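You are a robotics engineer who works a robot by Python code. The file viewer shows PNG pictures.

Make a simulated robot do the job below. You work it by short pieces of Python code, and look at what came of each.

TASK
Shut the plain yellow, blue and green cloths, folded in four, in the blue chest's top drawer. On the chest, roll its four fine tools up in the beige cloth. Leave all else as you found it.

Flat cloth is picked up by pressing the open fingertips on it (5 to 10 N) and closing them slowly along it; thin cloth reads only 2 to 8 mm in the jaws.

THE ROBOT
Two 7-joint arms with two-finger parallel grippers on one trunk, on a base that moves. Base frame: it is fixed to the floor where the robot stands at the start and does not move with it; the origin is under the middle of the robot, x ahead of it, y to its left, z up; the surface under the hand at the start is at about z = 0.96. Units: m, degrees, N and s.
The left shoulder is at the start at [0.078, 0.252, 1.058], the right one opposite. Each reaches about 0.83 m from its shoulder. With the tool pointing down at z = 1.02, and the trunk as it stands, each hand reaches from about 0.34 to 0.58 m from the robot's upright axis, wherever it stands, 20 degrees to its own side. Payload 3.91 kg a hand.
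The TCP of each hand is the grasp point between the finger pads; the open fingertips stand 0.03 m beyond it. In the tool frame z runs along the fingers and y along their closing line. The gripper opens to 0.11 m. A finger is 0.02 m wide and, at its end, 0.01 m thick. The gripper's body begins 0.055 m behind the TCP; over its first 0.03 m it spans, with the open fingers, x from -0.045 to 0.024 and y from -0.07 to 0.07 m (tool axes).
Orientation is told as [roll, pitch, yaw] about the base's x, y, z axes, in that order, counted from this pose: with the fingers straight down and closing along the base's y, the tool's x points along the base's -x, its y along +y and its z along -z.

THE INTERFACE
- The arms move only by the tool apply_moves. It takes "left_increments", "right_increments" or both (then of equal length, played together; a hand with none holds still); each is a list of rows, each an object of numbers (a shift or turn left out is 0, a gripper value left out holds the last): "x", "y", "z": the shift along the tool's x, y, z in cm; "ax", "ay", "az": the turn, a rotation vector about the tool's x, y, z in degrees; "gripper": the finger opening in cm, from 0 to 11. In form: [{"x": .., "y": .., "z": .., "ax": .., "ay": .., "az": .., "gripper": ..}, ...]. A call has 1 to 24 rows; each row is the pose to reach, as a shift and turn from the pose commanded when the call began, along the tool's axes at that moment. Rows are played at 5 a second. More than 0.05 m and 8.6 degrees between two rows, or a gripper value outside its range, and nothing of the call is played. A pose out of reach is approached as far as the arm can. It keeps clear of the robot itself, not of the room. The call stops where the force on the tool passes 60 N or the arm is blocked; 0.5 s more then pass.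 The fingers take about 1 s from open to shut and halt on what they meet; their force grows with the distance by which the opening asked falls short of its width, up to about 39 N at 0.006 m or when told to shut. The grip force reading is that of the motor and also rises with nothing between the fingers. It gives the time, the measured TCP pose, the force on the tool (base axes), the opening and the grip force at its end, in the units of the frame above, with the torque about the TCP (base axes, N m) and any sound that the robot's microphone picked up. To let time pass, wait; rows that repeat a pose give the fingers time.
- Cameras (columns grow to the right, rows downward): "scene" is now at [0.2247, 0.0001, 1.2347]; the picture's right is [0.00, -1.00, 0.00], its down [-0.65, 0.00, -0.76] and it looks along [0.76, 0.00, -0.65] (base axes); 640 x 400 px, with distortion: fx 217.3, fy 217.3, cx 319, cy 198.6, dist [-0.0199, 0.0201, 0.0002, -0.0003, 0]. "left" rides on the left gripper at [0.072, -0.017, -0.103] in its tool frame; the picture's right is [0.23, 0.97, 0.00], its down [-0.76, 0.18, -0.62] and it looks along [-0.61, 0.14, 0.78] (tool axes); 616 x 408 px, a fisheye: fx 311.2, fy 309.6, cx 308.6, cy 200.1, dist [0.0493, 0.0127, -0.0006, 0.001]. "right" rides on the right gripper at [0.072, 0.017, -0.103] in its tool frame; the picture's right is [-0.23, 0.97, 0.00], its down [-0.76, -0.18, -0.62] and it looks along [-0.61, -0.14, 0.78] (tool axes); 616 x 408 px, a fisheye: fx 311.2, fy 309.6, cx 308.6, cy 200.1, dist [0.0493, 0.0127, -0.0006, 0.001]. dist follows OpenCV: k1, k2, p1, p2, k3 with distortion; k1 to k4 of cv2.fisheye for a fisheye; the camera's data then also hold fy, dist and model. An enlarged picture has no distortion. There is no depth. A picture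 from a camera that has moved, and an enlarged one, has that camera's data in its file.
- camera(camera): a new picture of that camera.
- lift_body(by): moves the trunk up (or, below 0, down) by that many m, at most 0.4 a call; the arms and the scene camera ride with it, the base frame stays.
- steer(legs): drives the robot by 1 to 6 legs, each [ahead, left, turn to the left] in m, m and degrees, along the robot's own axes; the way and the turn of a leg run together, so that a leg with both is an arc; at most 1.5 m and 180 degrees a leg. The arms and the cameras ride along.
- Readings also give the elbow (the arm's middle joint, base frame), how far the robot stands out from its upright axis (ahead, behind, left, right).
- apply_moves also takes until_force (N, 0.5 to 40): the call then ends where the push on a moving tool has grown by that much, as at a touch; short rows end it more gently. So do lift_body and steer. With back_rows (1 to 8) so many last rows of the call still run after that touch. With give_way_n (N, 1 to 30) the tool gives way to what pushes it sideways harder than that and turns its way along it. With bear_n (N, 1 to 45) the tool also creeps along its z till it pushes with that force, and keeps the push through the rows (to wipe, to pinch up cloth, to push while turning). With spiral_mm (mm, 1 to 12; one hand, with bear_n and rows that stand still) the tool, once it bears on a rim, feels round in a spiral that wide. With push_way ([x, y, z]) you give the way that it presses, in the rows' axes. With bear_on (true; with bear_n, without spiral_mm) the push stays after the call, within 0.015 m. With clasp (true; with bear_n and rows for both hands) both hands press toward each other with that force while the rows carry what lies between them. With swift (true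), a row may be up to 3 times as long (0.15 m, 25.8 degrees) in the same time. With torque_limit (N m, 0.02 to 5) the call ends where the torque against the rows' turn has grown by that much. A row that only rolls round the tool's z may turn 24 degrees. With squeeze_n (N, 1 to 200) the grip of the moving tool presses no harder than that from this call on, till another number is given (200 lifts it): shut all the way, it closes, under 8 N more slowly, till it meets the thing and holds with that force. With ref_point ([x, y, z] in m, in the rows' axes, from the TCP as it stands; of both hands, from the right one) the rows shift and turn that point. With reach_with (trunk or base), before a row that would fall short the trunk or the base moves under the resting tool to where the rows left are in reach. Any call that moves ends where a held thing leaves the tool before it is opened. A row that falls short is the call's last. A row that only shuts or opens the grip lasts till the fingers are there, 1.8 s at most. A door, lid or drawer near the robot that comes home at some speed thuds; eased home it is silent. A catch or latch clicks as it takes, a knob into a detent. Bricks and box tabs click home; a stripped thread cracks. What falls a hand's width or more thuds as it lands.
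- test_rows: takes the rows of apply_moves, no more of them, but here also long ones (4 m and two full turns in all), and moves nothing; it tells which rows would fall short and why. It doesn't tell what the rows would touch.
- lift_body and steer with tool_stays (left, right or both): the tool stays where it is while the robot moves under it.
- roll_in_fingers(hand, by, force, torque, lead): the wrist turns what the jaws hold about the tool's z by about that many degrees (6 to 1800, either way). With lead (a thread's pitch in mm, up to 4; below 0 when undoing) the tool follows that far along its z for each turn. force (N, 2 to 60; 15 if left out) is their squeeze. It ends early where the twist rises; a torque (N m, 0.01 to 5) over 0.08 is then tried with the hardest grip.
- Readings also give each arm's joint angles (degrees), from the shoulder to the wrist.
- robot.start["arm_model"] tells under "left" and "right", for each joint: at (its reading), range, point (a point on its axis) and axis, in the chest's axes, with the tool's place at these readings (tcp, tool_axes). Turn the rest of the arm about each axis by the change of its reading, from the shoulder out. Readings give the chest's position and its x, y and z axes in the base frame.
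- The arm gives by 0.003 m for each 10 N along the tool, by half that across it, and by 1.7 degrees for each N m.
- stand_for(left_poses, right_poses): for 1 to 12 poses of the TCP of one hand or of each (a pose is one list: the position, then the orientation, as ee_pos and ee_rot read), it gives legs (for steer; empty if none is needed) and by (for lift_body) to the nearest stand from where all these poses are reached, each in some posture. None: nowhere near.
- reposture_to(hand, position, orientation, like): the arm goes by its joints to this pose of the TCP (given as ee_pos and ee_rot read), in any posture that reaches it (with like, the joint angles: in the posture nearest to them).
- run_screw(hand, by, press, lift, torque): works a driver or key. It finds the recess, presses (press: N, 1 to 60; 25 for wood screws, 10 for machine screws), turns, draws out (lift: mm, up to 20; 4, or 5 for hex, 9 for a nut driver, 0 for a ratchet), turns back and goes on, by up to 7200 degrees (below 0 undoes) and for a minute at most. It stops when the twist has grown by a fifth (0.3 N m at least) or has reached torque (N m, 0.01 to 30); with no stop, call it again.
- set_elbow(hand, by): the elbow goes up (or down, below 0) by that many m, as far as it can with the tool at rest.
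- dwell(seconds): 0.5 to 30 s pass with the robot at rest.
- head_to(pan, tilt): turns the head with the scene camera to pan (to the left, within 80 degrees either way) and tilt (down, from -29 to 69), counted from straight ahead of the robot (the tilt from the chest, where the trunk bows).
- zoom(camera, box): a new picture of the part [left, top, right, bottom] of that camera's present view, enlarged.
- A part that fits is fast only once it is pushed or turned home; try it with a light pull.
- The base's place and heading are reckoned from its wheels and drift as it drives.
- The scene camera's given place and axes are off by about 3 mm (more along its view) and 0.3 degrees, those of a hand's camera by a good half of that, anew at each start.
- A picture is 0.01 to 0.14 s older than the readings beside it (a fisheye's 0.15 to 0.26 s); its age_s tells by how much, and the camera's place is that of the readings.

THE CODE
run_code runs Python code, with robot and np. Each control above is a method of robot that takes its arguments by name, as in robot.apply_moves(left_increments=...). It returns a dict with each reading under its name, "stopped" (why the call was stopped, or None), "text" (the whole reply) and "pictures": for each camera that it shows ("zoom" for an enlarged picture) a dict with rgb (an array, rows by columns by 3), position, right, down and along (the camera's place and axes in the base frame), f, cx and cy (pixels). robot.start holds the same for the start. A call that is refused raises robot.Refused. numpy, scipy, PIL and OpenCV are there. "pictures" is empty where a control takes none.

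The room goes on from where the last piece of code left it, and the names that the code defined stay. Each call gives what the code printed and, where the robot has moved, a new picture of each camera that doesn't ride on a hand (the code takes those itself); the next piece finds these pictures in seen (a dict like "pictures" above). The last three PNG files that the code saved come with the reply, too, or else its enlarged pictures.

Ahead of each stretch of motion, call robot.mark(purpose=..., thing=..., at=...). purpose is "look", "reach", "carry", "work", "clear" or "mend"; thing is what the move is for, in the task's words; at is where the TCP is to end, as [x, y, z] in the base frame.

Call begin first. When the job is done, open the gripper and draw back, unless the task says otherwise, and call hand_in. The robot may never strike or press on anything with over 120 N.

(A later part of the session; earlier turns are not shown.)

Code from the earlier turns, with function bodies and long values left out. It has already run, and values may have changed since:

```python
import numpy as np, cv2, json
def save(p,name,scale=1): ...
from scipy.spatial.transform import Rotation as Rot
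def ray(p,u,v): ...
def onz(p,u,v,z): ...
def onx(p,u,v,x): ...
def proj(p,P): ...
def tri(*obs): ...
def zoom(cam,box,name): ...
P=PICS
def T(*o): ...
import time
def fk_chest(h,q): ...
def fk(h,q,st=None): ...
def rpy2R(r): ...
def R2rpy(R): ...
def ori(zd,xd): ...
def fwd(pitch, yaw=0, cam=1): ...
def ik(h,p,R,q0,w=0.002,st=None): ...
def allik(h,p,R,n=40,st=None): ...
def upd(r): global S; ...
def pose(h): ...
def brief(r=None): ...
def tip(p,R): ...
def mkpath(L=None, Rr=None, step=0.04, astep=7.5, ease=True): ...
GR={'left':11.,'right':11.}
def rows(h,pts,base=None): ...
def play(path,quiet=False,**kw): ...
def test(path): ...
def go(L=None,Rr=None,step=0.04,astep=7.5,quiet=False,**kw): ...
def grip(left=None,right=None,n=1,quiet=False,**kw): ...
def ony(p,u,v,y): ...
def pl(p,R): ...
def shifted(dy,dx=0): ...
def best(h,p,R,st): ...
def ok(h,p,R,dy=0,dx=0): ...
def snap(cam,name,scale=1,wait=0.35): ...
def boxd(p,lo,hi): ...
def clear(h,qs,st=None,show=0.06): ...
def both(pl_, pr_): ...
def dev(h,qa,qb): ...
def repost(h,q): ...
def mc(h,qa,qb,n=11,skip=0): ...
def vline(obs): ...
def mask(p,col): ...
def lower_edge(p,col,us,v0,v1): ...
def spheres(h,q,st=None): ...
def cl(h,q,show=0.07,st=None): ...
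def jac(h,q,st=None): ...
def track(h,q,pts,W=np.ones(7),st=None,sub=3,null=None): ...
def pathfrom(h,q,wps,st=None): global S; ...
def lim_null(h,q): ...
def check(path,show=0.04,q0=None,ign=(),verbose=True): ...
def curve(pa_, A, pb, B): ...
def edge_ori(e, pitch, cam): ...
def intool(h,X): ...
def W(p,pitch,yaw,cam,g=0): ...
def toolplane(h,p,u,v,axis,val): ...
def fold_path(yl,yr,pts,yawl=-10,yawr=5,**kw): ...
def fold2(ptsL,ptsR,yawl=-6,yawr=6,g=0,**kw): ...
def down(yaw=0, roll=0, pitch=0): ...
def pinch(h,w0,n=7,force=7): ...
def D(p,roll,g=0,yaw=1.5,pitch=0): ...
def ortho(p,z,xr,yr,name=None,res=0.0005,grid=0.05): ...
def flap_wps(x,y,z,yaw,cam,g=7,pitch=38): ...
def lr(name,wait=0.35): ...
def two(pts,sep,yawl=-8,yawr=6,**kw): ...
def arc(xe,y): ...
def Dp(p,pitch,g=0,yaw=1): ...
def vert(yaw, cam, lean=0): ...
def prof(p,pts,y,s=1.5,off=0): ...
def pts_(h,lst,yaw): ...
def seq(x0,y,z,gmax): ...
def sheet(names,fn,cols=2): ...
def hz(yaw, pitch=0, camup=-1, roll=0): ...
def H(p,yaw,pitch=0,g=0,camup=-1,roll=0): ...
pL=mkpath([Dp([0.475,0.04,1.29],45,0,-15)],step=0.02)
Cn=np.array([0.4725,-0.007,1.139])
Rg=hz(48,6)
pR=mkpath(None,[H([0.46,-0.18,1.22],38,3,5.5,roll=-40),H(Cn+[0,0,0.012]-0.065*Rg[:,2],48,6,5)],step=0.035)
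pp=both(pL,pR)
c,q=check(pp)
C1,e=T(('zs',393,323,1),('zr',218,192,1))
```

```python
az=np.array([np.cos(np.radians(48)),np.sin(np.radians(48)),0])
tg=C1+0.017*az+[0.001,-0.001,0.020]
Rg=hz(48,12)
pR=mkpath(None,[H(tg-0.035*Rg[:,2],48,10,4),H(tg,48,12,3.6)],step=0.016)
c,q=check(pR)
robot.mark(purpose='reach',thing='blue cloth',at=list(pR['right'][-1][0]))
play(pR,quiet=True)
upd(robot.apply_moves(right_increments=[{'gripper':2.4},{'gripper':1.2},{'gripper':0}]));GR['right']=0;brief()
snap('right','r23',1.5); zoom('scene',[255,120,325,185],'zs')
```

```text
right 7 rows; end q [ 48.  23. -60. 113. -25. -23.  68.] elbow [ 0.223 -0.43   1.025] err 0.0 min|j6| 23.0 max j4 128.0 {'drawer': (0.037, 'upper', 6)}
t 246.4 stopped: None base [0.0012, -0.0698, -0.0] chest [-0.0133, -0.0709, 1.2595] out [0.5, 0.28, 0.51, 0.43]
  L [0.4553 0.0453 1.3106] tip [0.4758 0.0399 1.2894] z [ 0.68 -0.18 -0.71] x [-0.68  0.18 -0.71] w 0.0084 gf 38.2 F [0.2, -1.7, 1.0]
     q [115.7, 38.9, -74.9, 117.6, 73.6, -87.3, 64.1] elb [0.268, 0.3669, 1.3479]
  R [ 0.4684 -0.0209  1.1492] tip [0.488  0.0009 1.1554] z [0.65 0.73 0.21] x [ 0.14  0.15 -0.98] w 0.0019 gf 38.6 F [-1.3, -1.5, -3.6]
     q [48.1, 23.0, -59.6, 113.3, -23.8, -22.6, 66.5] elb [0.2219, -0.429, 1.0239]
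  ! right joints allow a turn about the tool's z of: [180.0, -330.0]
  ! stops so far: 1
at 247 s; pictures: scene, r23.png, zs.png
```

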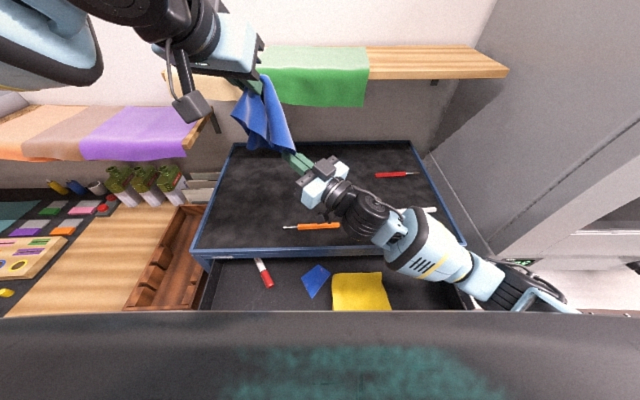

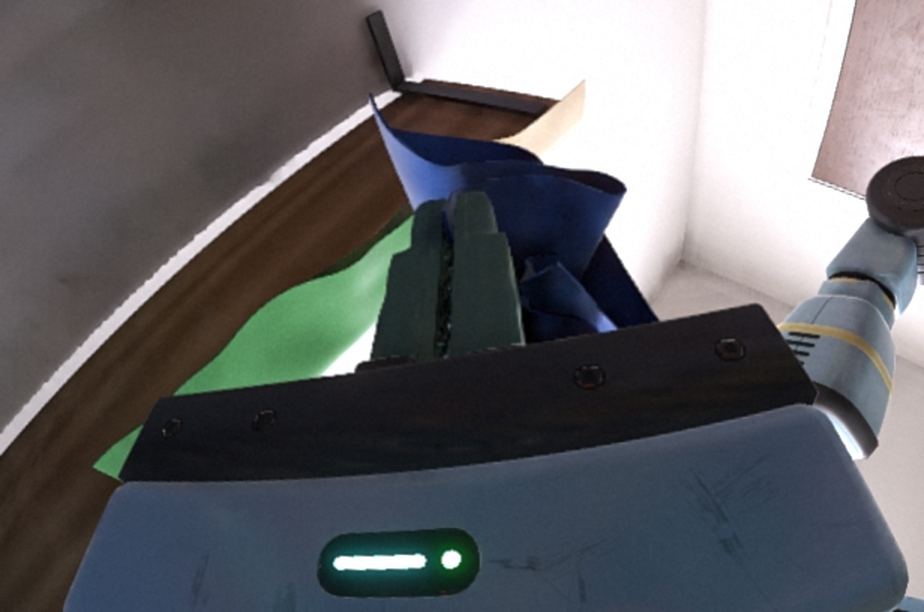

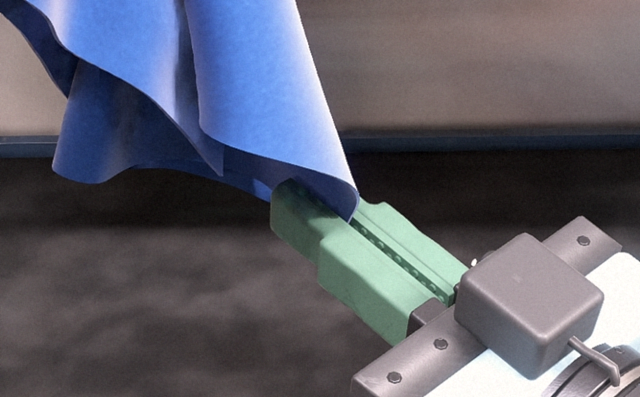

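```python
for yawR,pitR,zR in [(20,-10,1.36),(25,-20,1.36),(15,0,1.36),(30,-15,1.35)]:
    pp=mkpath([Dp([0.472,0.09,1.27],52,0,-17),Dp([0.47,0.13,1.215],62,0,-20),Dp([0.468,0.135,1.20],66,3,-21),Dp([0.40,0.13,1.14],85,5,-25)],
          [H([0.48,-0.04,1.19],40,8,0,roll=-55),H([0.475,-0.04,1.28],30,0,0,roll=-120),H([0.473,-0.03,1.31],27,pitR/2,0,roll=-145),H([0.47,-0.01,zR],yawR,pitR,0,camup=1)],step=0.03)
    print(yawR,pitR);c,q=check(pp);test(pp)
```

```text
20 -10
left 26 rows; end q [ 66.  81. -84. 142. -26. -46.  96.] elbow [0.076 0.505 1.217] err 0.0749 min|j6| 46.0 max j4 142.0 {}
right 26 rows; end q [ 142.   15. -105.  118.   42.  -69.  -73.] elbow [ 0.247 -0.381  1.481] err 0.0 min|j6| 24.0 max j4 130.0 {'oven': (-0.004, 'upper', 13)}
26 rows: left hand would fall short: row 21, 22, 23, 24 (row 21: joint 4 at its end (1 is at the shoulder); short by 0.011 m and 2.0 degrees; the last pose is in reach with the trunk moved by -0.35 m; with reach_with the robot looks for a place from which the rows are in reach)
right hand would fall short: row 24 (row 24: the arm would meet the robot's body; short by 0.001 m and 33.0 degrees; another posture of the arm reaches the last pose; with reach_with the robot looks for a place from which the rows are in reach)
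25 -20
left 26 rows; end q [ 66.  81. -84. 142. -26. -46.  96.] elbow [0.076 0.505 1.217] err 0.0749 min|j6| 46.0 max j4 142.0 {}
right 26 rows; end q [ 145.   18. -104.  114.   57.  -58.  -86.] elbow [ 0.235 -0.398  1.489] err 0.0 min|j6| 24.0 max j4 130.0 {'oven': (-0.004, 'upper', 13)}
26 rows: left hand would fall short: row 21, 22, 23, 24 (row 21: joint 4 at its end (1 is at the shoulder); short by 0.011 m and 2.0 degrees; the last pose is in reach with the trunk moved by -0.35 m; with reach_with the robot looks for a place from which the rows are in reach)
15 0
left 26 rows; end q [ 66.  81. -84. 142. -26. -46.  96.] elbow [0.076 0.505 1.217] err 0.0749 min|j6| 46.0 max j4 142.0 {}
right 26 rows; end q [ 139.   11. -106.  120.   30.  -82.  -66.] elbow [ 0.264 -0.356  1.467] err 0.0 min|j6| 24.0 max j4 130.0 {'oven': (-0.004, 'upper', 13)}
26 rows: left hand would fall short: row 21, 22, 23, 24 (row 21: joint 4 at its end (1 is at the shoulder); short by 0.013 m and 3.0 degrees; the last pose is in reach with the trunk moved by -0.35 m; with reach_with the robot looks for a place from which the rows are in reach)
right hand would fall short: row 23, 24 (row 23: the arm would meet the robot's body; short by 0.001 m and 39.0 degrees; another posture of the arm reaches the last pose; with reach_with the robot looks for a place from which the rows are in reach)
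30 -15
left 26 rows; end q [ 66.  81. -84. 142. -26. -46.  96.] elbow [0.076 0.505 1.217] err 0.0749 min|j6| 46.0 max j4 142.0 {}
right 26 rows; end q [ 143.   21. -107.  119.   45.  -53.  -80.] elbow [ 0.241 -0.413  1.477] err 0.0 min|j6| 24.0 max j4 130.0 {'oven': (-0.004, 'upper', 13)}
26 rows: left hand would fall short: row 21, 22, 23, 24 (row 21: joint 4 at its end (1 is at the shoulder); short by 0.012 m and 2.0 degrees; the last pose is in reach with the trunk moved by -0.35 m; with reach_with the robot looks for a place from which the rows are in reach)
at 247 s; pictures: scene
```

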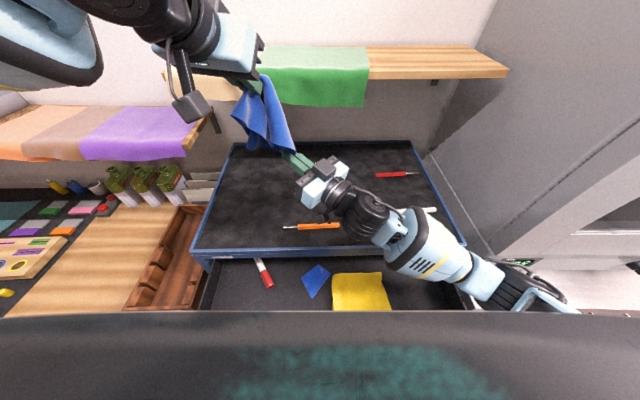

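```python
rng=np.random.default_rng(2);res=[]
Lw=[Dp([0.472,0.09,1.27],50,0,-20),Dp([0.47,0.125,1.225],58,0,-30),Dp([0.467,0.135,1.21],62,3,-34),Dp([0.42,0.16,1.14],80,5,-55)]
for k in range(40):
    ya=rng.uniform(15,45);pt=rng.uniform(0,25);yy=rng.uniform(-0.07,0.03);xx=rng.uniform(0.44,0.49)
    f=rng.uniform(0.3,0.9)
    Rw_=[H([0.48,-0.03,1.20],48+(ya-48)*0.3,12+(pt-12)*0.3,0,roll=-90*f*0.6),H([0.475,-0.04,1.275],48+(ya-48)*0.6,12+(pt-12)*0.6,0,roll=-90*f),H([0.473,-0.035,1.30],48+(ya-48)*0.7,12+(pt-12)*0.7,0,roll=-90*(f+0.1)),W([xx,yy,1.36],pt,ya,-1)]
    pp=mkpath(Lw,Rw_,step=0.03);c,q=check(pp,verbose=False)
    res.append((c,round(ya),round(pt),round(xx,3),round(yy,3),round(f,2),q['right'].round(),fk('right',q['right'])[2][3].round(3),Rw_))
res.sort(key=lambda r:-r[0])
for r in res[:8]: print(r[:-1])
pp=mkpath(Lw,res[0][-1],step=0.03);check(pp);test(pp)
```

```text
(0.038, 16, 7, 0.479, 0.023, 0.31, array([104.,   8., -81., 115.,   2., -91.,  -6.]), array([ 0.338, -0.337,  1.294]))
(0.027, 20, 5, 0.446, -0.01, 0.31, array([107.,  15., -81., 126.,   9., -92.,  -4.]), array([ 0.331, -0.379,  1.315]))
(0.025, 21, 22, 0.482, -0.002, 0.69, array([ 89.,  14., -78., 119., -23., -79.,  -9.]), array([ 0.334, -0.374,  1.213]))
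(0.02, 18, 6, 0.459, -0.008, 0.57, array([103.,  13., -79., 123.,   4., -93.,  -7.]), array([ 0.336, -0.368,  1.292]))
(0.02, 18, 0, 0.474, 0.021, 0.42, array([109.,   9., -81., 116.,  15., -90.,  -5.]), array([ 0.333, -0.347,  1.325]))
(0.019, 34, 24, 0.46, -0.002, 0.41, array([ 91.,  21., -81., 124., -24., -66.,   1.]), array([ 0.325, -0.417,  1.222]))
(0.017, 25, 13, 0.479, 0.019, 0.49, array([101.,  14., -82., 119.,  -6., -79.,  -4.]), array([ 0.336, -0.375,  1.275]))
(0.017, 18, 12, 0.471, -0.011, 0.72, array([ 98.,  13., -79., 122.,  -6., -90., -10.]), array([ 0.337, -0.372,  1.261]))
left 16 rows; end q [ 61.  87. -68. 127. 162. -14. -93.] elbow [0.049 0.512 1.239] err 0.0067 min|j6| 10.0 max j4 133.0 {}
right 16 rows; end q [104.   8. -81. 115.   2. -91.  -6.] elbow [ 0.338 -0.337  1.294] err 0.0 min|j6| 26.0 max j4 129.0 {'oven': (0.038, 'upper', 5)}
16 rows: every row is in reach
at 247 s; pictures: scene
```

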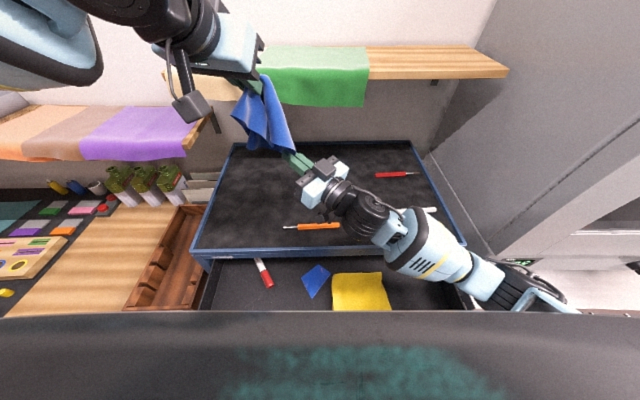

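```python
Lw=[Dp([0.472,0.085,1.275],48,0,-18),Dp([0.47,0.115,1.235],52,0,-22),Dp([0.467,0.125,1.225],54,3,-24),Dp([0.44,0.16,1.215],56,5,-26)]
Rw_=res[0][-1][:3]+[W([0.478,0.005,1.36],8,16,-1)]
pp=mkpath(Lw,Rw_,step=0.028);c,q=check(pp);test(pp)
print([ (round(float(np.linalg.norm(a[0]+0.01*a[1][:,2]-b[0]-0.02*b[1][:,2])),3),round(a[2],1)) for a,b in zip(pp['left'],pp['right'])])
if c>0.02:
    robot.mark(purpose='mend',thing='blue cloth',at=list(pp['right'][-1][0]))
    play(pp)
    snap('scene','s24',2,1.0);lr('a24',0)
```

```text
left 16 rows; end q [100.  75. -74. 138.  67. -58.  45.] elbow [0.118 0.496 1.269] err 0.0 min|j6| 58.0 max j4 138.0 {}
right 16 rows; end q [103.  10. -81. 118.   1. -92.  -6.] elbow [ 0.337 -0.354  1.292] err 0.0 min|j6| 26.0 max j4 129.0 {'oven': (0.038, 'upper', 5)}
16 rows: every row is in reach
[(0.159, np.float64(0.0)), (0.158, np.float64(0.0)), (0.156, np.float64(0.0)), (0.153, np.float64(0.0)), (0.153, np.float64(0.0)), (0.165, np.float64(0.0)), (0.177, np.float64(1.6)), (0.184, np.float64(3.1)), (0.191, np.float64(3.3)), (0.198, np.float64(3.6)), (0.205, np.float64(3.9)), (0.21, np.float64(4.1)), (0.214, np.float64(4.4)), (0.216, np.float64(4.6)), (0.217, np.float64(4.9)), (0.216, np.float64(5.0))]
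t 250.4 stopped: None base [0.0012, -0.0698, -0.0] chest [-0.0138, -0.071, 1.2599] out [0.48, 0.28, 0.64, 0.35]
  L [0.4172 0.1709 1.2321] tip [0.4395 0.16   1.2152] z [ 0.74 -0.36 -0.56] x [-0.51  0.25 -0.83] w 0.0487 gf 0.0 F [0.3, -2.1, 1.4]
     q [98.9, 75.3, -72.8, 137.7, 67.3, -58.5, 44.8] elb [0.118, 0.4959, 1.268]
  R [ 0.4495 -0.0042  1.3552] tip [0.478  0.0041 1.3595] z [0.95 0.28 0.14] x [ 0.28 -0.96 -0.  ] w 0.0019 gf 38.8 F [-0.3, -1.7, -3.6]
     q [103.1, 10.6, -81.5, 118.2, 0.7, -91.3, -6.2] elb [0.3371, -0.3549, 1.292]
  ! left joints allow a turn about the tool's z of: [220.0, -130.0]
  ! right joints allow a turn about the tool's z of: [150.0, -150.0]
  ! stops so far: 1
at 252 s; pictures: scene, s24.png, lra24.png
```

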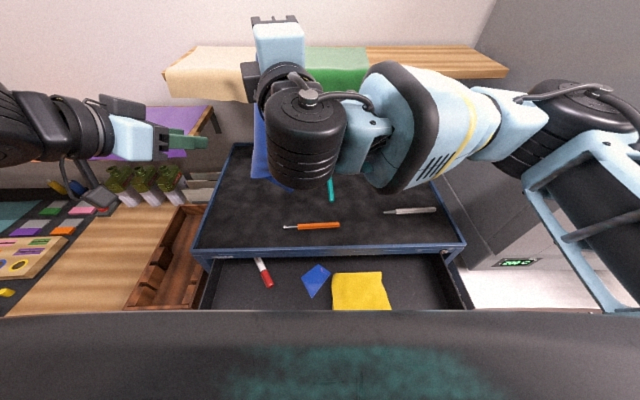

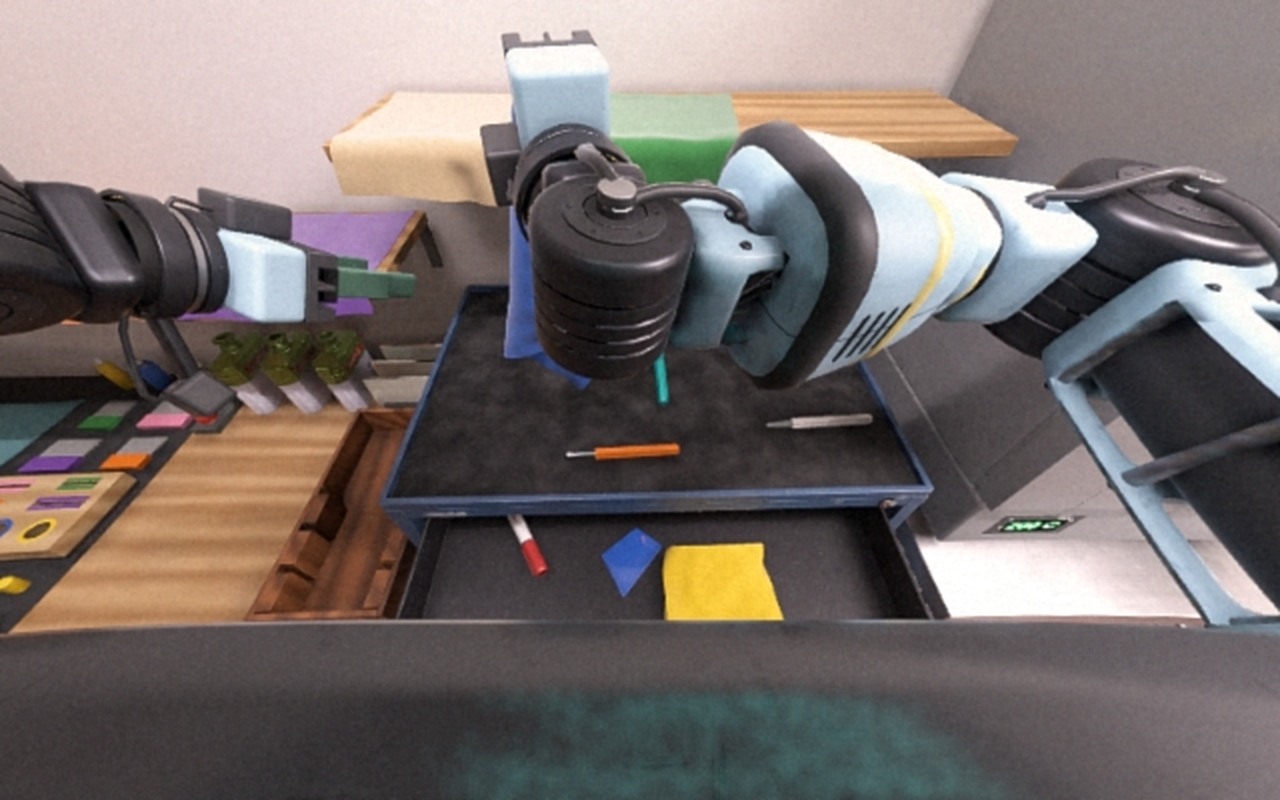

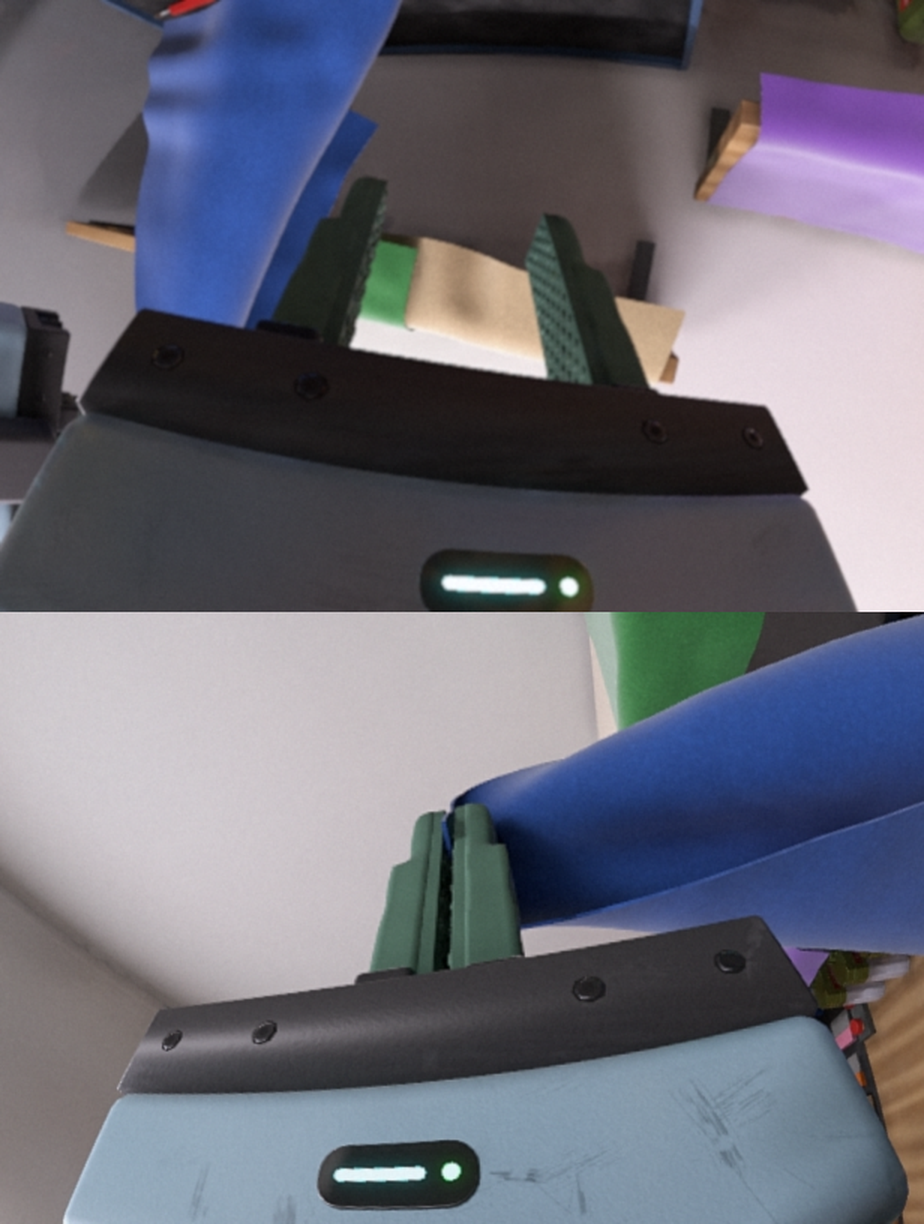

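```python
zoom('left',[60,0,280,220],'zl');zoom('scene',[230,140,320,210],'zs')
print(curve(P['ra24'],[(700/1.5,(875-612)/1.5),(800/1.5,(845-612)/1.5),(860/1.5,(826-612)/1.5),(920/1.5,(806-612)/1.5)],P['la24'],np.array([(137,310),(137,230),(150,150),(143,115),(152,80),(147,62),(165,25),(160,0)])/1.5).round(3))
for u,v in [(165,25),(377,125),(150,150)]:
    o,d=ray(P['la24'],u/1.5,v/1.5);print(o.round(3),d.round(3),[(o+d*t).round(3) for t in (0.2,0.25,0.3)])
```

```text
[[ 0.443 -0.009  1.287  0.007]
 [ 0.444 -0.016  1.269  0.   ]
 [ 0.444 -0.02   1.253  0.   ]
 [ 0.445 -0.025  1.237  0.   ]]
[0.296 0.211 1.23 ] [ 0.467 -0.812 -0.351] [array([0.389, 0.049, 1.16 ]), array([0.413, 0.008, 1.142]), array([ 0.436, -0.033,  1.124])]
[0.296 0.211 1.23 ] [ 0.814 -0.517 -0.266] [array([0.459, 0.108, 1.177]), array([0.499, 0.082, 1.163]), array([0.54 , 0.056, 1.15 ])]
[0.296 0.211 1.23 ] [ 0.526 -0.841 -0.123] [array([0.401, 0.043, 1.205]), array([0.427, 0.001, 1.199]), array([ 0.454, -0.041,  1.193])]
at 255 s; pictures: zl.png, zs.png
```

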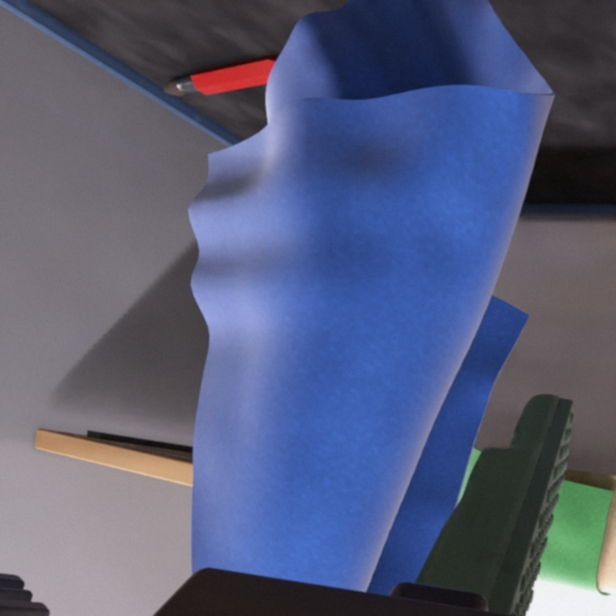

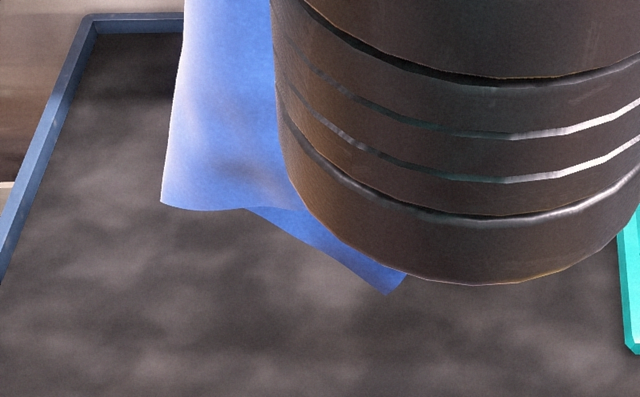

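```python
for xx,yy,ya,pt in [(0.455,0.045,48,8),(0.47,0.06,50,8),(0.46,0.04,42,8),(0.46,0.06,55,14)]:
    pp=mkpath([Dp([0.405,0.205,1.18],64,4,-50)],[W([xx,yy,1.36],pt,ya,-1)],step=0.02,astep=5)
    print(xx,yy,ya);c,q=check(pp);test(pp)
```

```text
0.455 0.045 48
left 8 rows; end q [ 91.  94. -79. 130. 117. -31. -27.] elbow [0.013 0.515 1.262] err 0.0 min|j6| 31.0 max j4 138.0 {}
right 8 rows; end q [100.  22. -79. 120.   5. -50.  -5.] elbow [ 0.325 -0.42   1.276] err 0.0 min|j6| 50.0 max j4 121.0 {'oven': (0.032, 'upper', 7)}
8 rows: every row is in reach
0.47 0.06 50
left 8 rows; end q [ 91.  94. -79. 130. 117. -31. -27.] elbow [0.013 0.515 1.262] err 0.0 min|j6| 31.0 max j4 138.0 {}
right 8 rows; end q [100.  20. -79. 115.   5. -45.  -5.] elbow [ 0.328 -0.411  1.275] err 0.0 min|j6| 45.0 max j4 119.0 {}
8 rows: every row is in reach
0.46 0.04 42
left 7 rows; end q [ 91.  94. -79. 130. 117. -31. -27.] elbow [0.013 0.515 1.262] err 0.0 min|j6| 31.0 max j4 138.0 {}
right 7 rows; end q [101.  20. -79. 120.   4. -59.  -5.] elbow [ 0.328 -0.409  1.278] err 0.0 min|j6| 59.0 max j4 121.0 {}
7 rows: every row is in reach
0.46 0.06 55
left 9 rows; end q [ 91.  94. -79. 130. 117. -31. -27.] elbow [0.013 0.515 1.262] err 0.0 min|j6| 31.0 max j4 138.0 {}
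right 9 rows; end q [ 96.  22. -79. 115.  -7. -38.   2.] elbow [ 0.326 -0.418  1.253] err 0.0 min|j6| 38.0 max j4 120.0 {'oven': (0.034, 'upper', 8)}
9 rows: every row is in reach
at 258 s; pictures: scene
```

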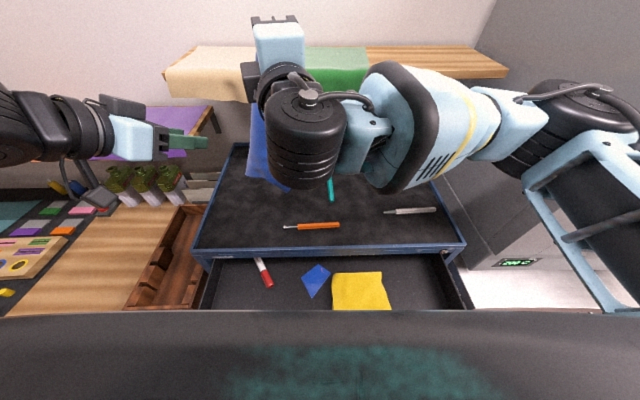

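```python
lr('a25',0);zoom('left',[60,0,300,240],'zl');zoom('scene',[230,140,320,210],'zs')
```

```text
at 259 s; pictures: lra25.png, zl.png, zs.png
```

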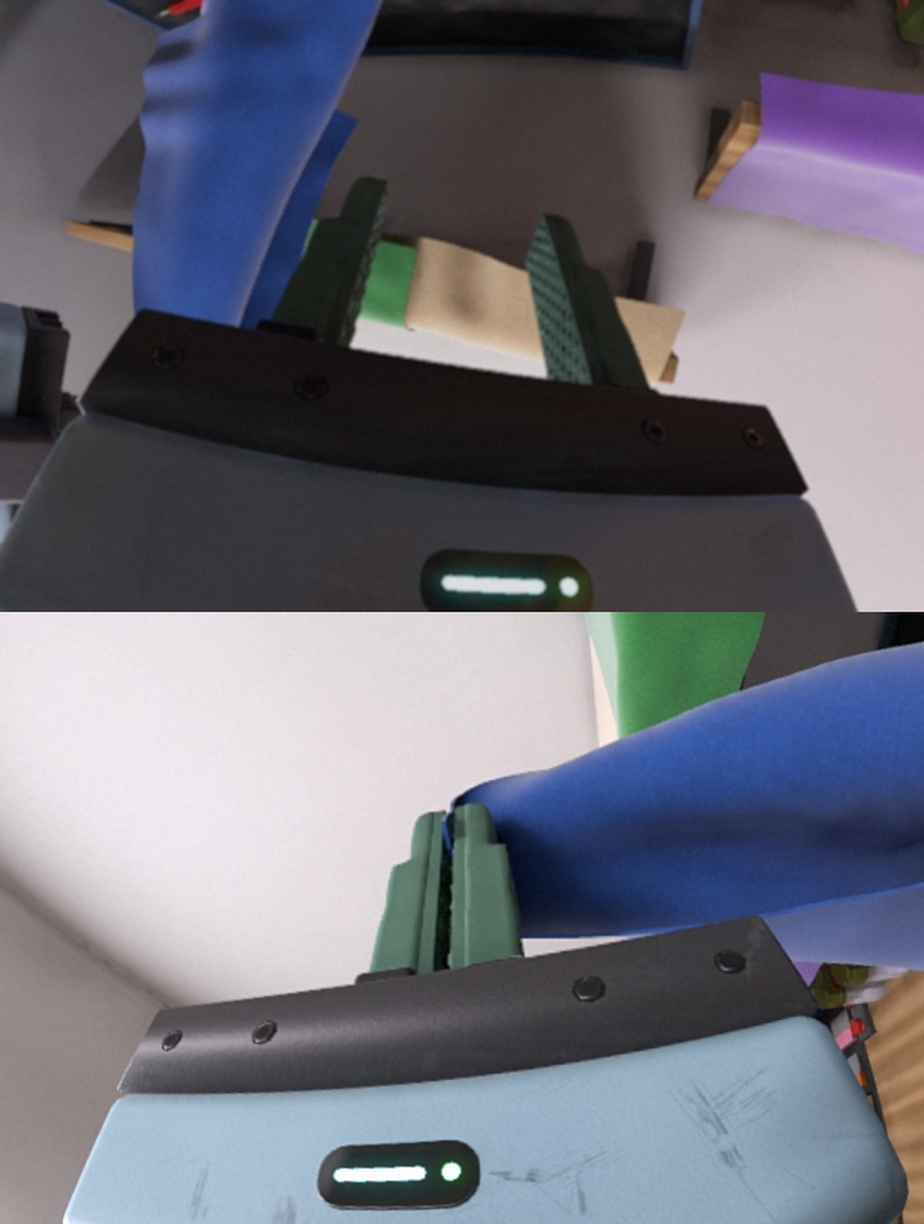

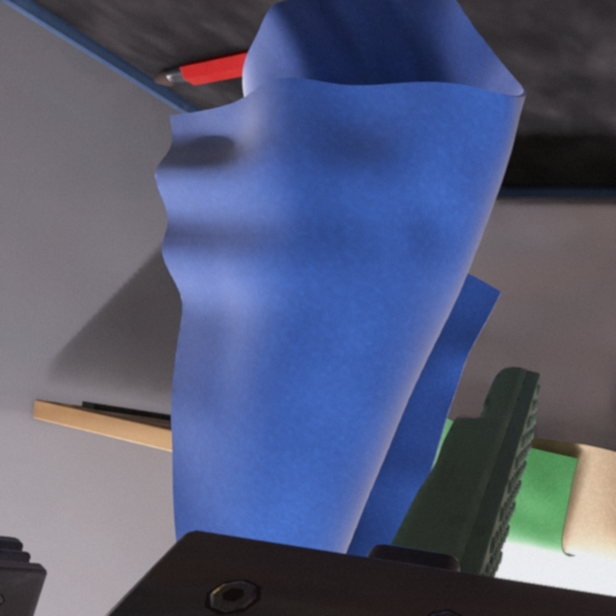

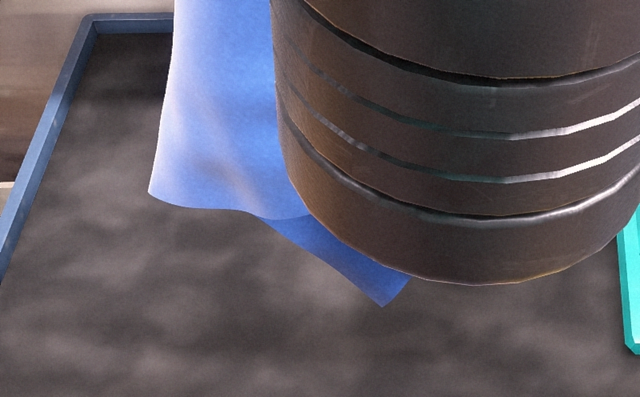

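```python
pp=mkpath([Dp([0.405,0.215,1.175],64,4,-50)],[W([0.465,0.045,1.36],8,50,-1)],step=0.012,astep=3.5)
c,q=check(pp)
robot.mark(purpose='reach',thing='blue cloth',at=list(pp['left'][-1][0]))
play(pp)
time.sleep(1.0)
snap('scene','s26',2,0);snap('left','l26',1.5,0);zoom('scene',[190,90,330,220],'zs')
```

```text
left 11 rows; end q [ 91.  95. -81. 129. 120. -31. -31.] elbow [0.007 0.515 1.262] err 0.0 min|j6| 31.0 max j4 138.0 {}
right 11 rows; end q [100.  23. -79. 117.   5. -45.  -6.] elbow [ 0.324 -0.426  1.275] err 0.0 min|j6| 45.0 max j4 120.0 {'oven': (0.027, 'upper', 10)}
t 261.1 stopped: None base [0.0012, -0.0698, -0.0] chest [-0.0135, -0.0709, 1.2597] out [0.47, 0.28, 0.65, 0.42]
  L [0.3873 0.2355 1.1877] tip [0.4047 0.2149 1.1747] z [ 0.58 -0.69 -0.43] x [-0.28  0.33 -0.9 ] w 0.0397 gf 0.1 F [0.3, -2.6, 1.3]
     q [89.9, 95.2, -79.7, 129.5, 119.9, -30.8, -31.2] elb [0.006, 0.515, 1.2619]
  R [0.4457 0.023  1.3559] tip [0.4649 0.0457 1.3601] z [0.64 0.76 0.14] x [ 0.76 -0.65 -0.  ] w 0.0019 gf 39.3 F [-1.2, -1.6, -3.7]
     q [99.8, 22.6, -78.7, 117.6, 5.6, -45.5, -5.9] elb [0.3248, -0.424, 1.2729]
  ! left joints allow a turn about the tool's z of: [140.0, -200.0]
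  ! right joints allow a turn about the tool's z of: [160.0, -190.0]
  ! stops so far: 1
at 263 s; pictures: scene, s26.png, l26.png, zs.png
```

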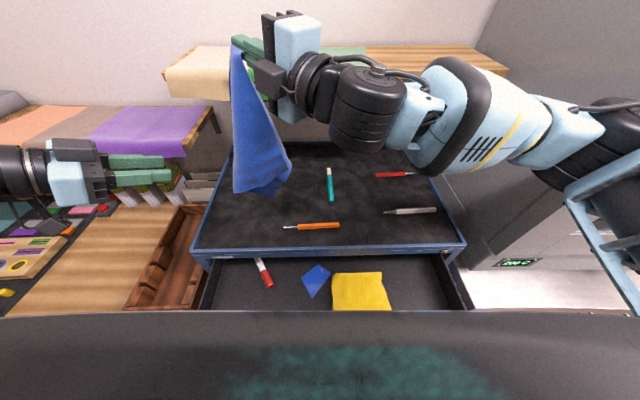

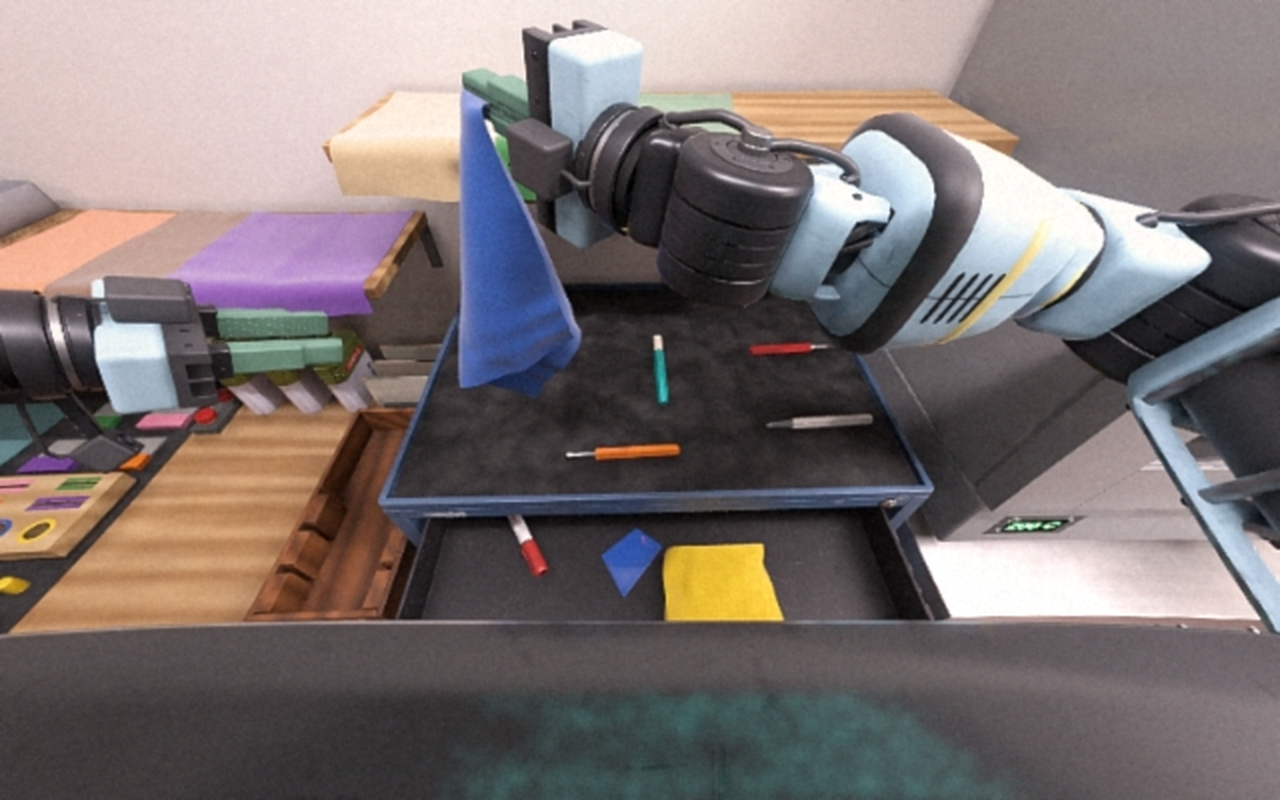

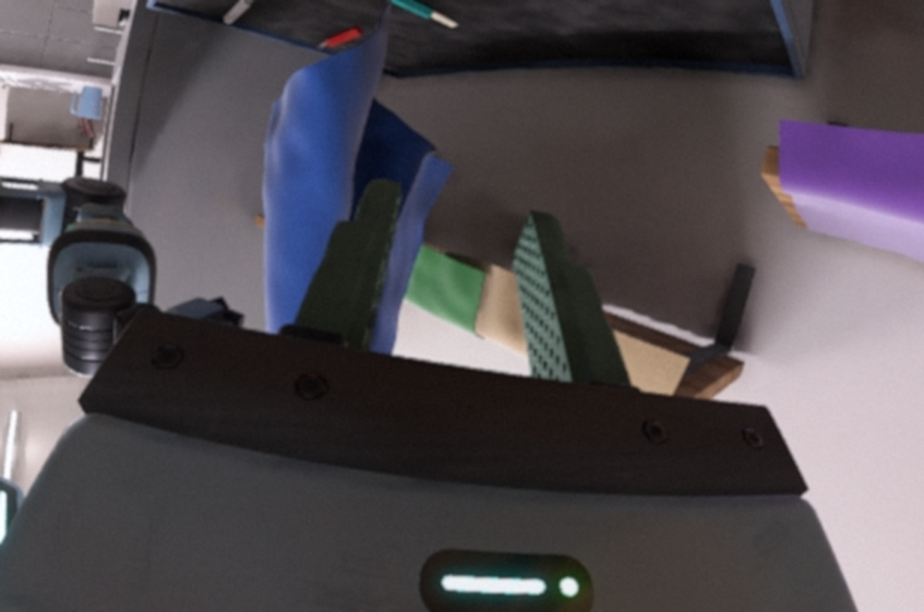

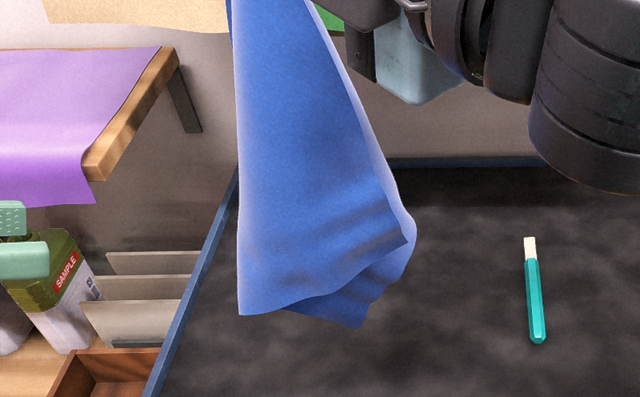

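```python
pa0=np.array([0.4495,-0.0042,1.3552]);Ra0=fwd(8,16,-1);pa1,Ra1=pose('right')
dR=Rot.from_euler('z',34,degrees=True).as_matrix()
def moved(o,d): return pa1+dR@(o-pa0),dR@d
def tri_rays(rs):
    A=sum(np.eye(3)-np.outer(d,d) for o,d in rs);b=sum((np.eye(3)-np.outer(d,d))@o for o,d in rs);X=np.linalg.solve(A,b)
    return X.round(4),[round(float(np.linalg.norm(np.cross(X-o,d))),4) for o,d in rs]
us=[]
for i in range(8):
    p=robot.camera(camera='left')['pictures']['left'];m=mask(p,'blue');vs,uu=np.where(m[60:200,200:380]);k=np.argmax(uu);us.append((uu[k]+200,vs[k]+60));time.sleep(0.1)
print(us)
u,v=np.mean(us,0)
print(tri_rays([moved(*ray(P['la24'],367/1.5,122/1.5)),ray(p,u,v)]))
o,d=ray(p,u,v);C1n=pa1+0.008*Ra1[:,2]+0.02*Ra1[:,0]
print([((o+d*t).round(3),round(float(np.linalg.norm(o+d*t-C1n)),3)) for t in (0.24,0.26,0.28,0.3,0.32)])
zoom('left',[170,20,370,240],'zl')
```

```text
[(np.int64(300), np.int64(112)), (np.int64(300), np.int64(111)), (np.int64(300), np.int64(111)), (np.int64(301), np.int64(111)), (np.int64(302), np.int64(112)), (np.int64(302), np.int64(112)), (np.int64(301), np.int64(111)), (np.int64(301), np.int64(111))]
(array([0.4879, 0.1168, 1.1491]), [0.0008, 0.0008])
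[(array([0.459, 0.147, 1.151]), 0.244), (array([0.473, 0.132, 1.15 ]), 0.238), (array([0.487, 0.118, 1.148]), 0.233), (array([0.5  , 0.103, 1.147]), 0.23), (array([0.514, 0.089, 1.146]), 0.229)]
at 267 s; pictures: zl.png
```

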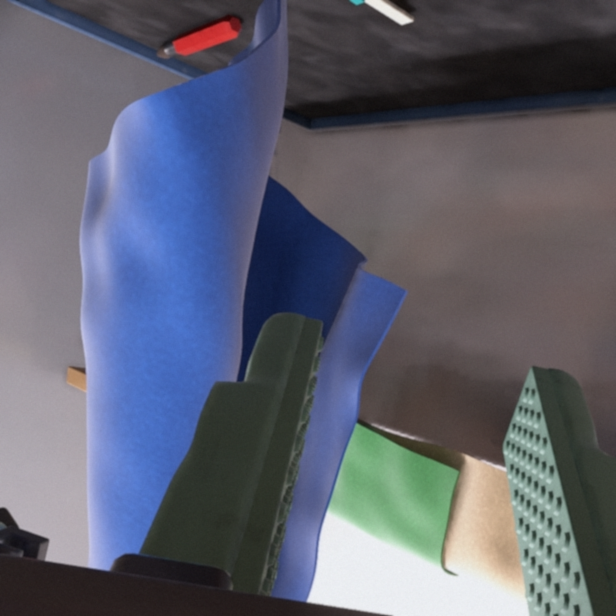

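```python
C3=np.array([0.488,0.117,1.149]);P['c3a']=P['zl']
Rg=down(-64,0,66)
tg=C3+0.02*Rg[:,2]-0.018*Rg[:,0]
pL=mkpath([(tip(tg-0.05*Rg[:,2],Rg),Rg,4.5)],step=0.025);c,q=check(pL);test(pL)
pf=mkpath([(tip(tg-0.05*Rg[:,2],Rg),Rg,4.5),(tip(tg,Rg),Rg,4.5)],step=0.025);check(pf)
if c>0.015:
    robot.mark(purpose='reach',thing='blue cloth',at=list(pL['left'][-1][0]))
    play(pL)
    snap('scene','s27',2);snap('left','l27b',1.5,0);zoom('left',[200,20,420,240],'zl')
```

```text
left 6 rows; end q [ 90.  72. -78. 112. 128. -37. -43.] elbow [0.136 0.489 1.244] err 0.0 min|j6| 31.0 max j4 128.0 {}
6 rows: every row is in reach
left 8 rows; end q [ 90.  65. -82. 110. 121. -32. -38.] elbow [0.172 0.47  1.237] err 0.0 min|j6| 31.0 max j4 127.0 {}
t 269.1 stopped: None base [0.0012, -0.0698, -0.0] chest [-0.0137, -0.0709, 1.2598] out [0.51, 0.28, 0.63, 0.42]
  L [0.4667 0.1597 1.1897] tip [0.4786 0.135  1.1775] z [ 0.4  -0.82 -0.41] x [-0.18  0.36 -0.91] w 0.0456 gf 0.1 F [0.3, -2.4, 1.2]
     q [91.2, 72.1, -80.3, 112.0, 128.7, -36.6, -43.7] elb [0.1358, 0.4889, 1.247]
  R [0.4455 0.0228 1.3563] tip [0.4648 0.0454 1.3605] z [0.64 0.75 0.14] x [ 0.76 -0.65 -0.  ] w 0.0019 gf 39.1 F [-0.8, -1.4, -3.6]
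     q [99.8, 22.6, -78.7, 117.6, 5.6, -45.6, -5.9] elb [0.3241, -0.424, 1.273]
  ! left joints allow a turn about the tool's z of: [130.0, -240.0]
  ! stops so far: 1
at 269 s; pictures: scene, s27.png, l27b.png, zl.png
```

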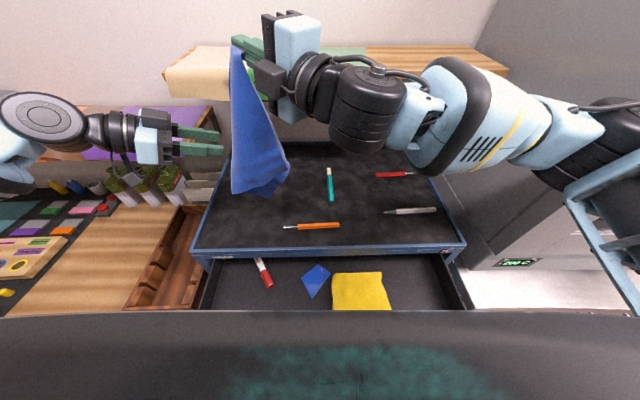

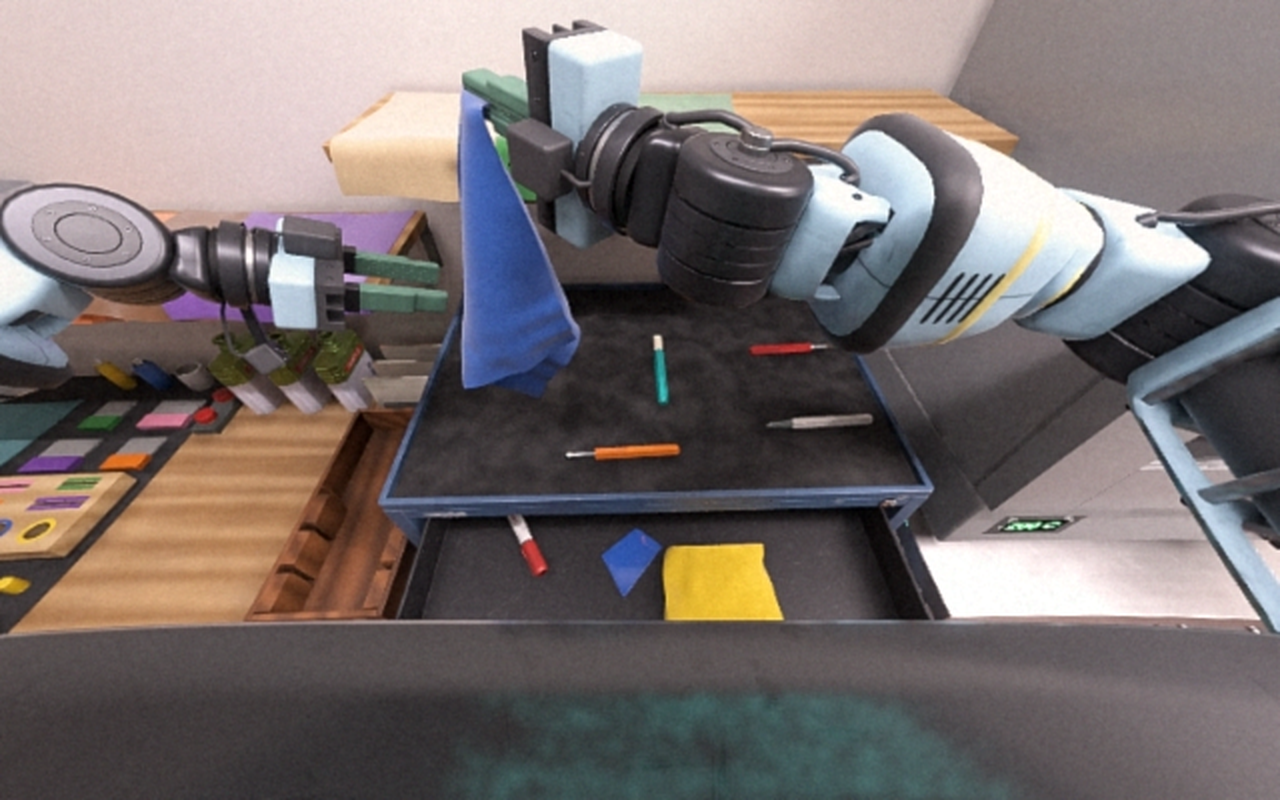

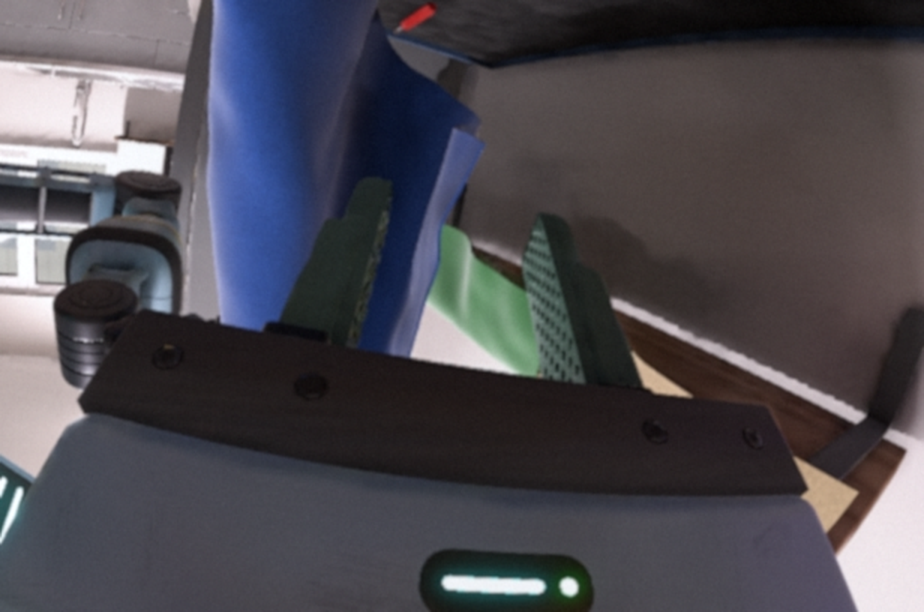

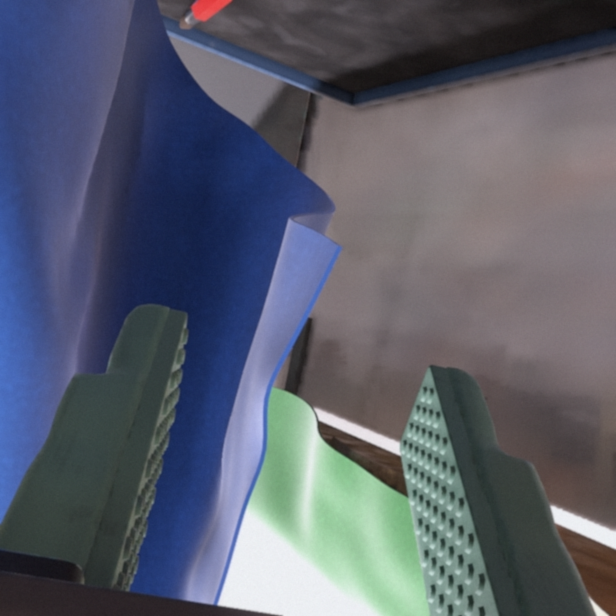

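```python
pl0,Rl0=pose('left')
for a,b in [((405,290),(339,248)),((362,267),(289,218)),((366,260),(335,208)),((270,178),(215,105))]:
    X,e=T(('c3a',*a,1),('zl',*b,1));print(X,e,(Rl0.T@(X-pl0)).round(4))
E=curve(P['zl'],[(310,315),(268,395),(262,470),(235,550)],P['c3a'],[(405,290),(380,345),(362,380),(355,425),(330,500),(308,600)]);print(E.round(3));print(((E[:,:3]-pl0)@Rl0).round(3))
```

```text
[0.4967 0.1081 1.1465] [0.0004, 0.0004] [0.0152 0.0046 0.0719]
[0.4973 0.0807 1.1399] [0.0003, 0.0003] [ 0.0112 -0.0068  0.0974]
[0.5362 0.038  1.1291] [0.002, 0.002] [-0.0016  0.0097  0.1524]
[ 0.5088 -0.0097  1.1009] [0.0016, 0.0016] [ 0.0118 -0.0357  0.1922]
[[0.496 0.103 1.163 0.   ]
 [0.489 0.102 1.184 0.   ]
 [0.497 0.094 1.204 0.   ]
 [0.494 0.092 1.227 0.   ]]
[[-0.002  0.002  0.069]
 [-0.019 -0.005  0.059]
 [-0.043 -0.002  0.06 ]
 [-0.064 -0.005  0.051]]
at 269 s; pictures: none, as the robot has not moved
```

```python
tgt=pl0+Rl0@[-0.003,0,0.058]
pL=mkpath([(tgt,Rl0,3.4)],step=0.02);c,q=check(pL)
robot.mark(purpose='reach',thing='blue cloth',at=list(tgt))
play(pL,quiet=True)
upd(robot.apply_moves(left_increments=[{'gripper':2.2},{'gripper':1.1},{'gripper':0}]));GR['left']=0;brief()
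snap('left','l28b',1.5);zoom('left',[240,50,380,190],'zl')
```

```text
left 4 rows; end q [ 92.  64. -84. 110. 122. -31. -38.] elbow [0.179 0.467 1.241] err 0.0 min|j6| 31.0 max j4 112.0 {}
t 271.5 stopped: None base [0.0012, -0.0698, -0.0] chest [-0.0136, -0.0709, 1.2598] out [0.52, 0.28, 0.61, 0.42]
  L [0.4905 0.111  1.168 ] tip [0.5025 0.0863 1.1558] z [ 0.4  -0.82 -0.41] x [-0.18  0.36 -0.91] w 0.0019 gf 39.6 F [0.2, -2.6, 0.9]
     q [90.6, 63.7, -82.9, 109.7, 121.0, -31.2, -37.4] elb [0.1789, 0.466, 1.2379]
  R [0.4457 0.0227 1.3561] tip [0.465  0.0453 1.3603] z [0.64 0.75 0.14] x [ 0.76 -0.65 -0.  ] w 0.0019 gf 38.9 F [-1.1, -1.4, -3.7]
     q [99.8, 22.7, -78.7, 117.6, 5.6, -45.6, -5.9] elb [0.3241, -0.424, 1.273]
  ! left joints allow a turn about the tool's z of: [140.0, -240.0]
  ! stops so far: 1
at 272 s; pictures: scene, l28b.png, zl.png
```

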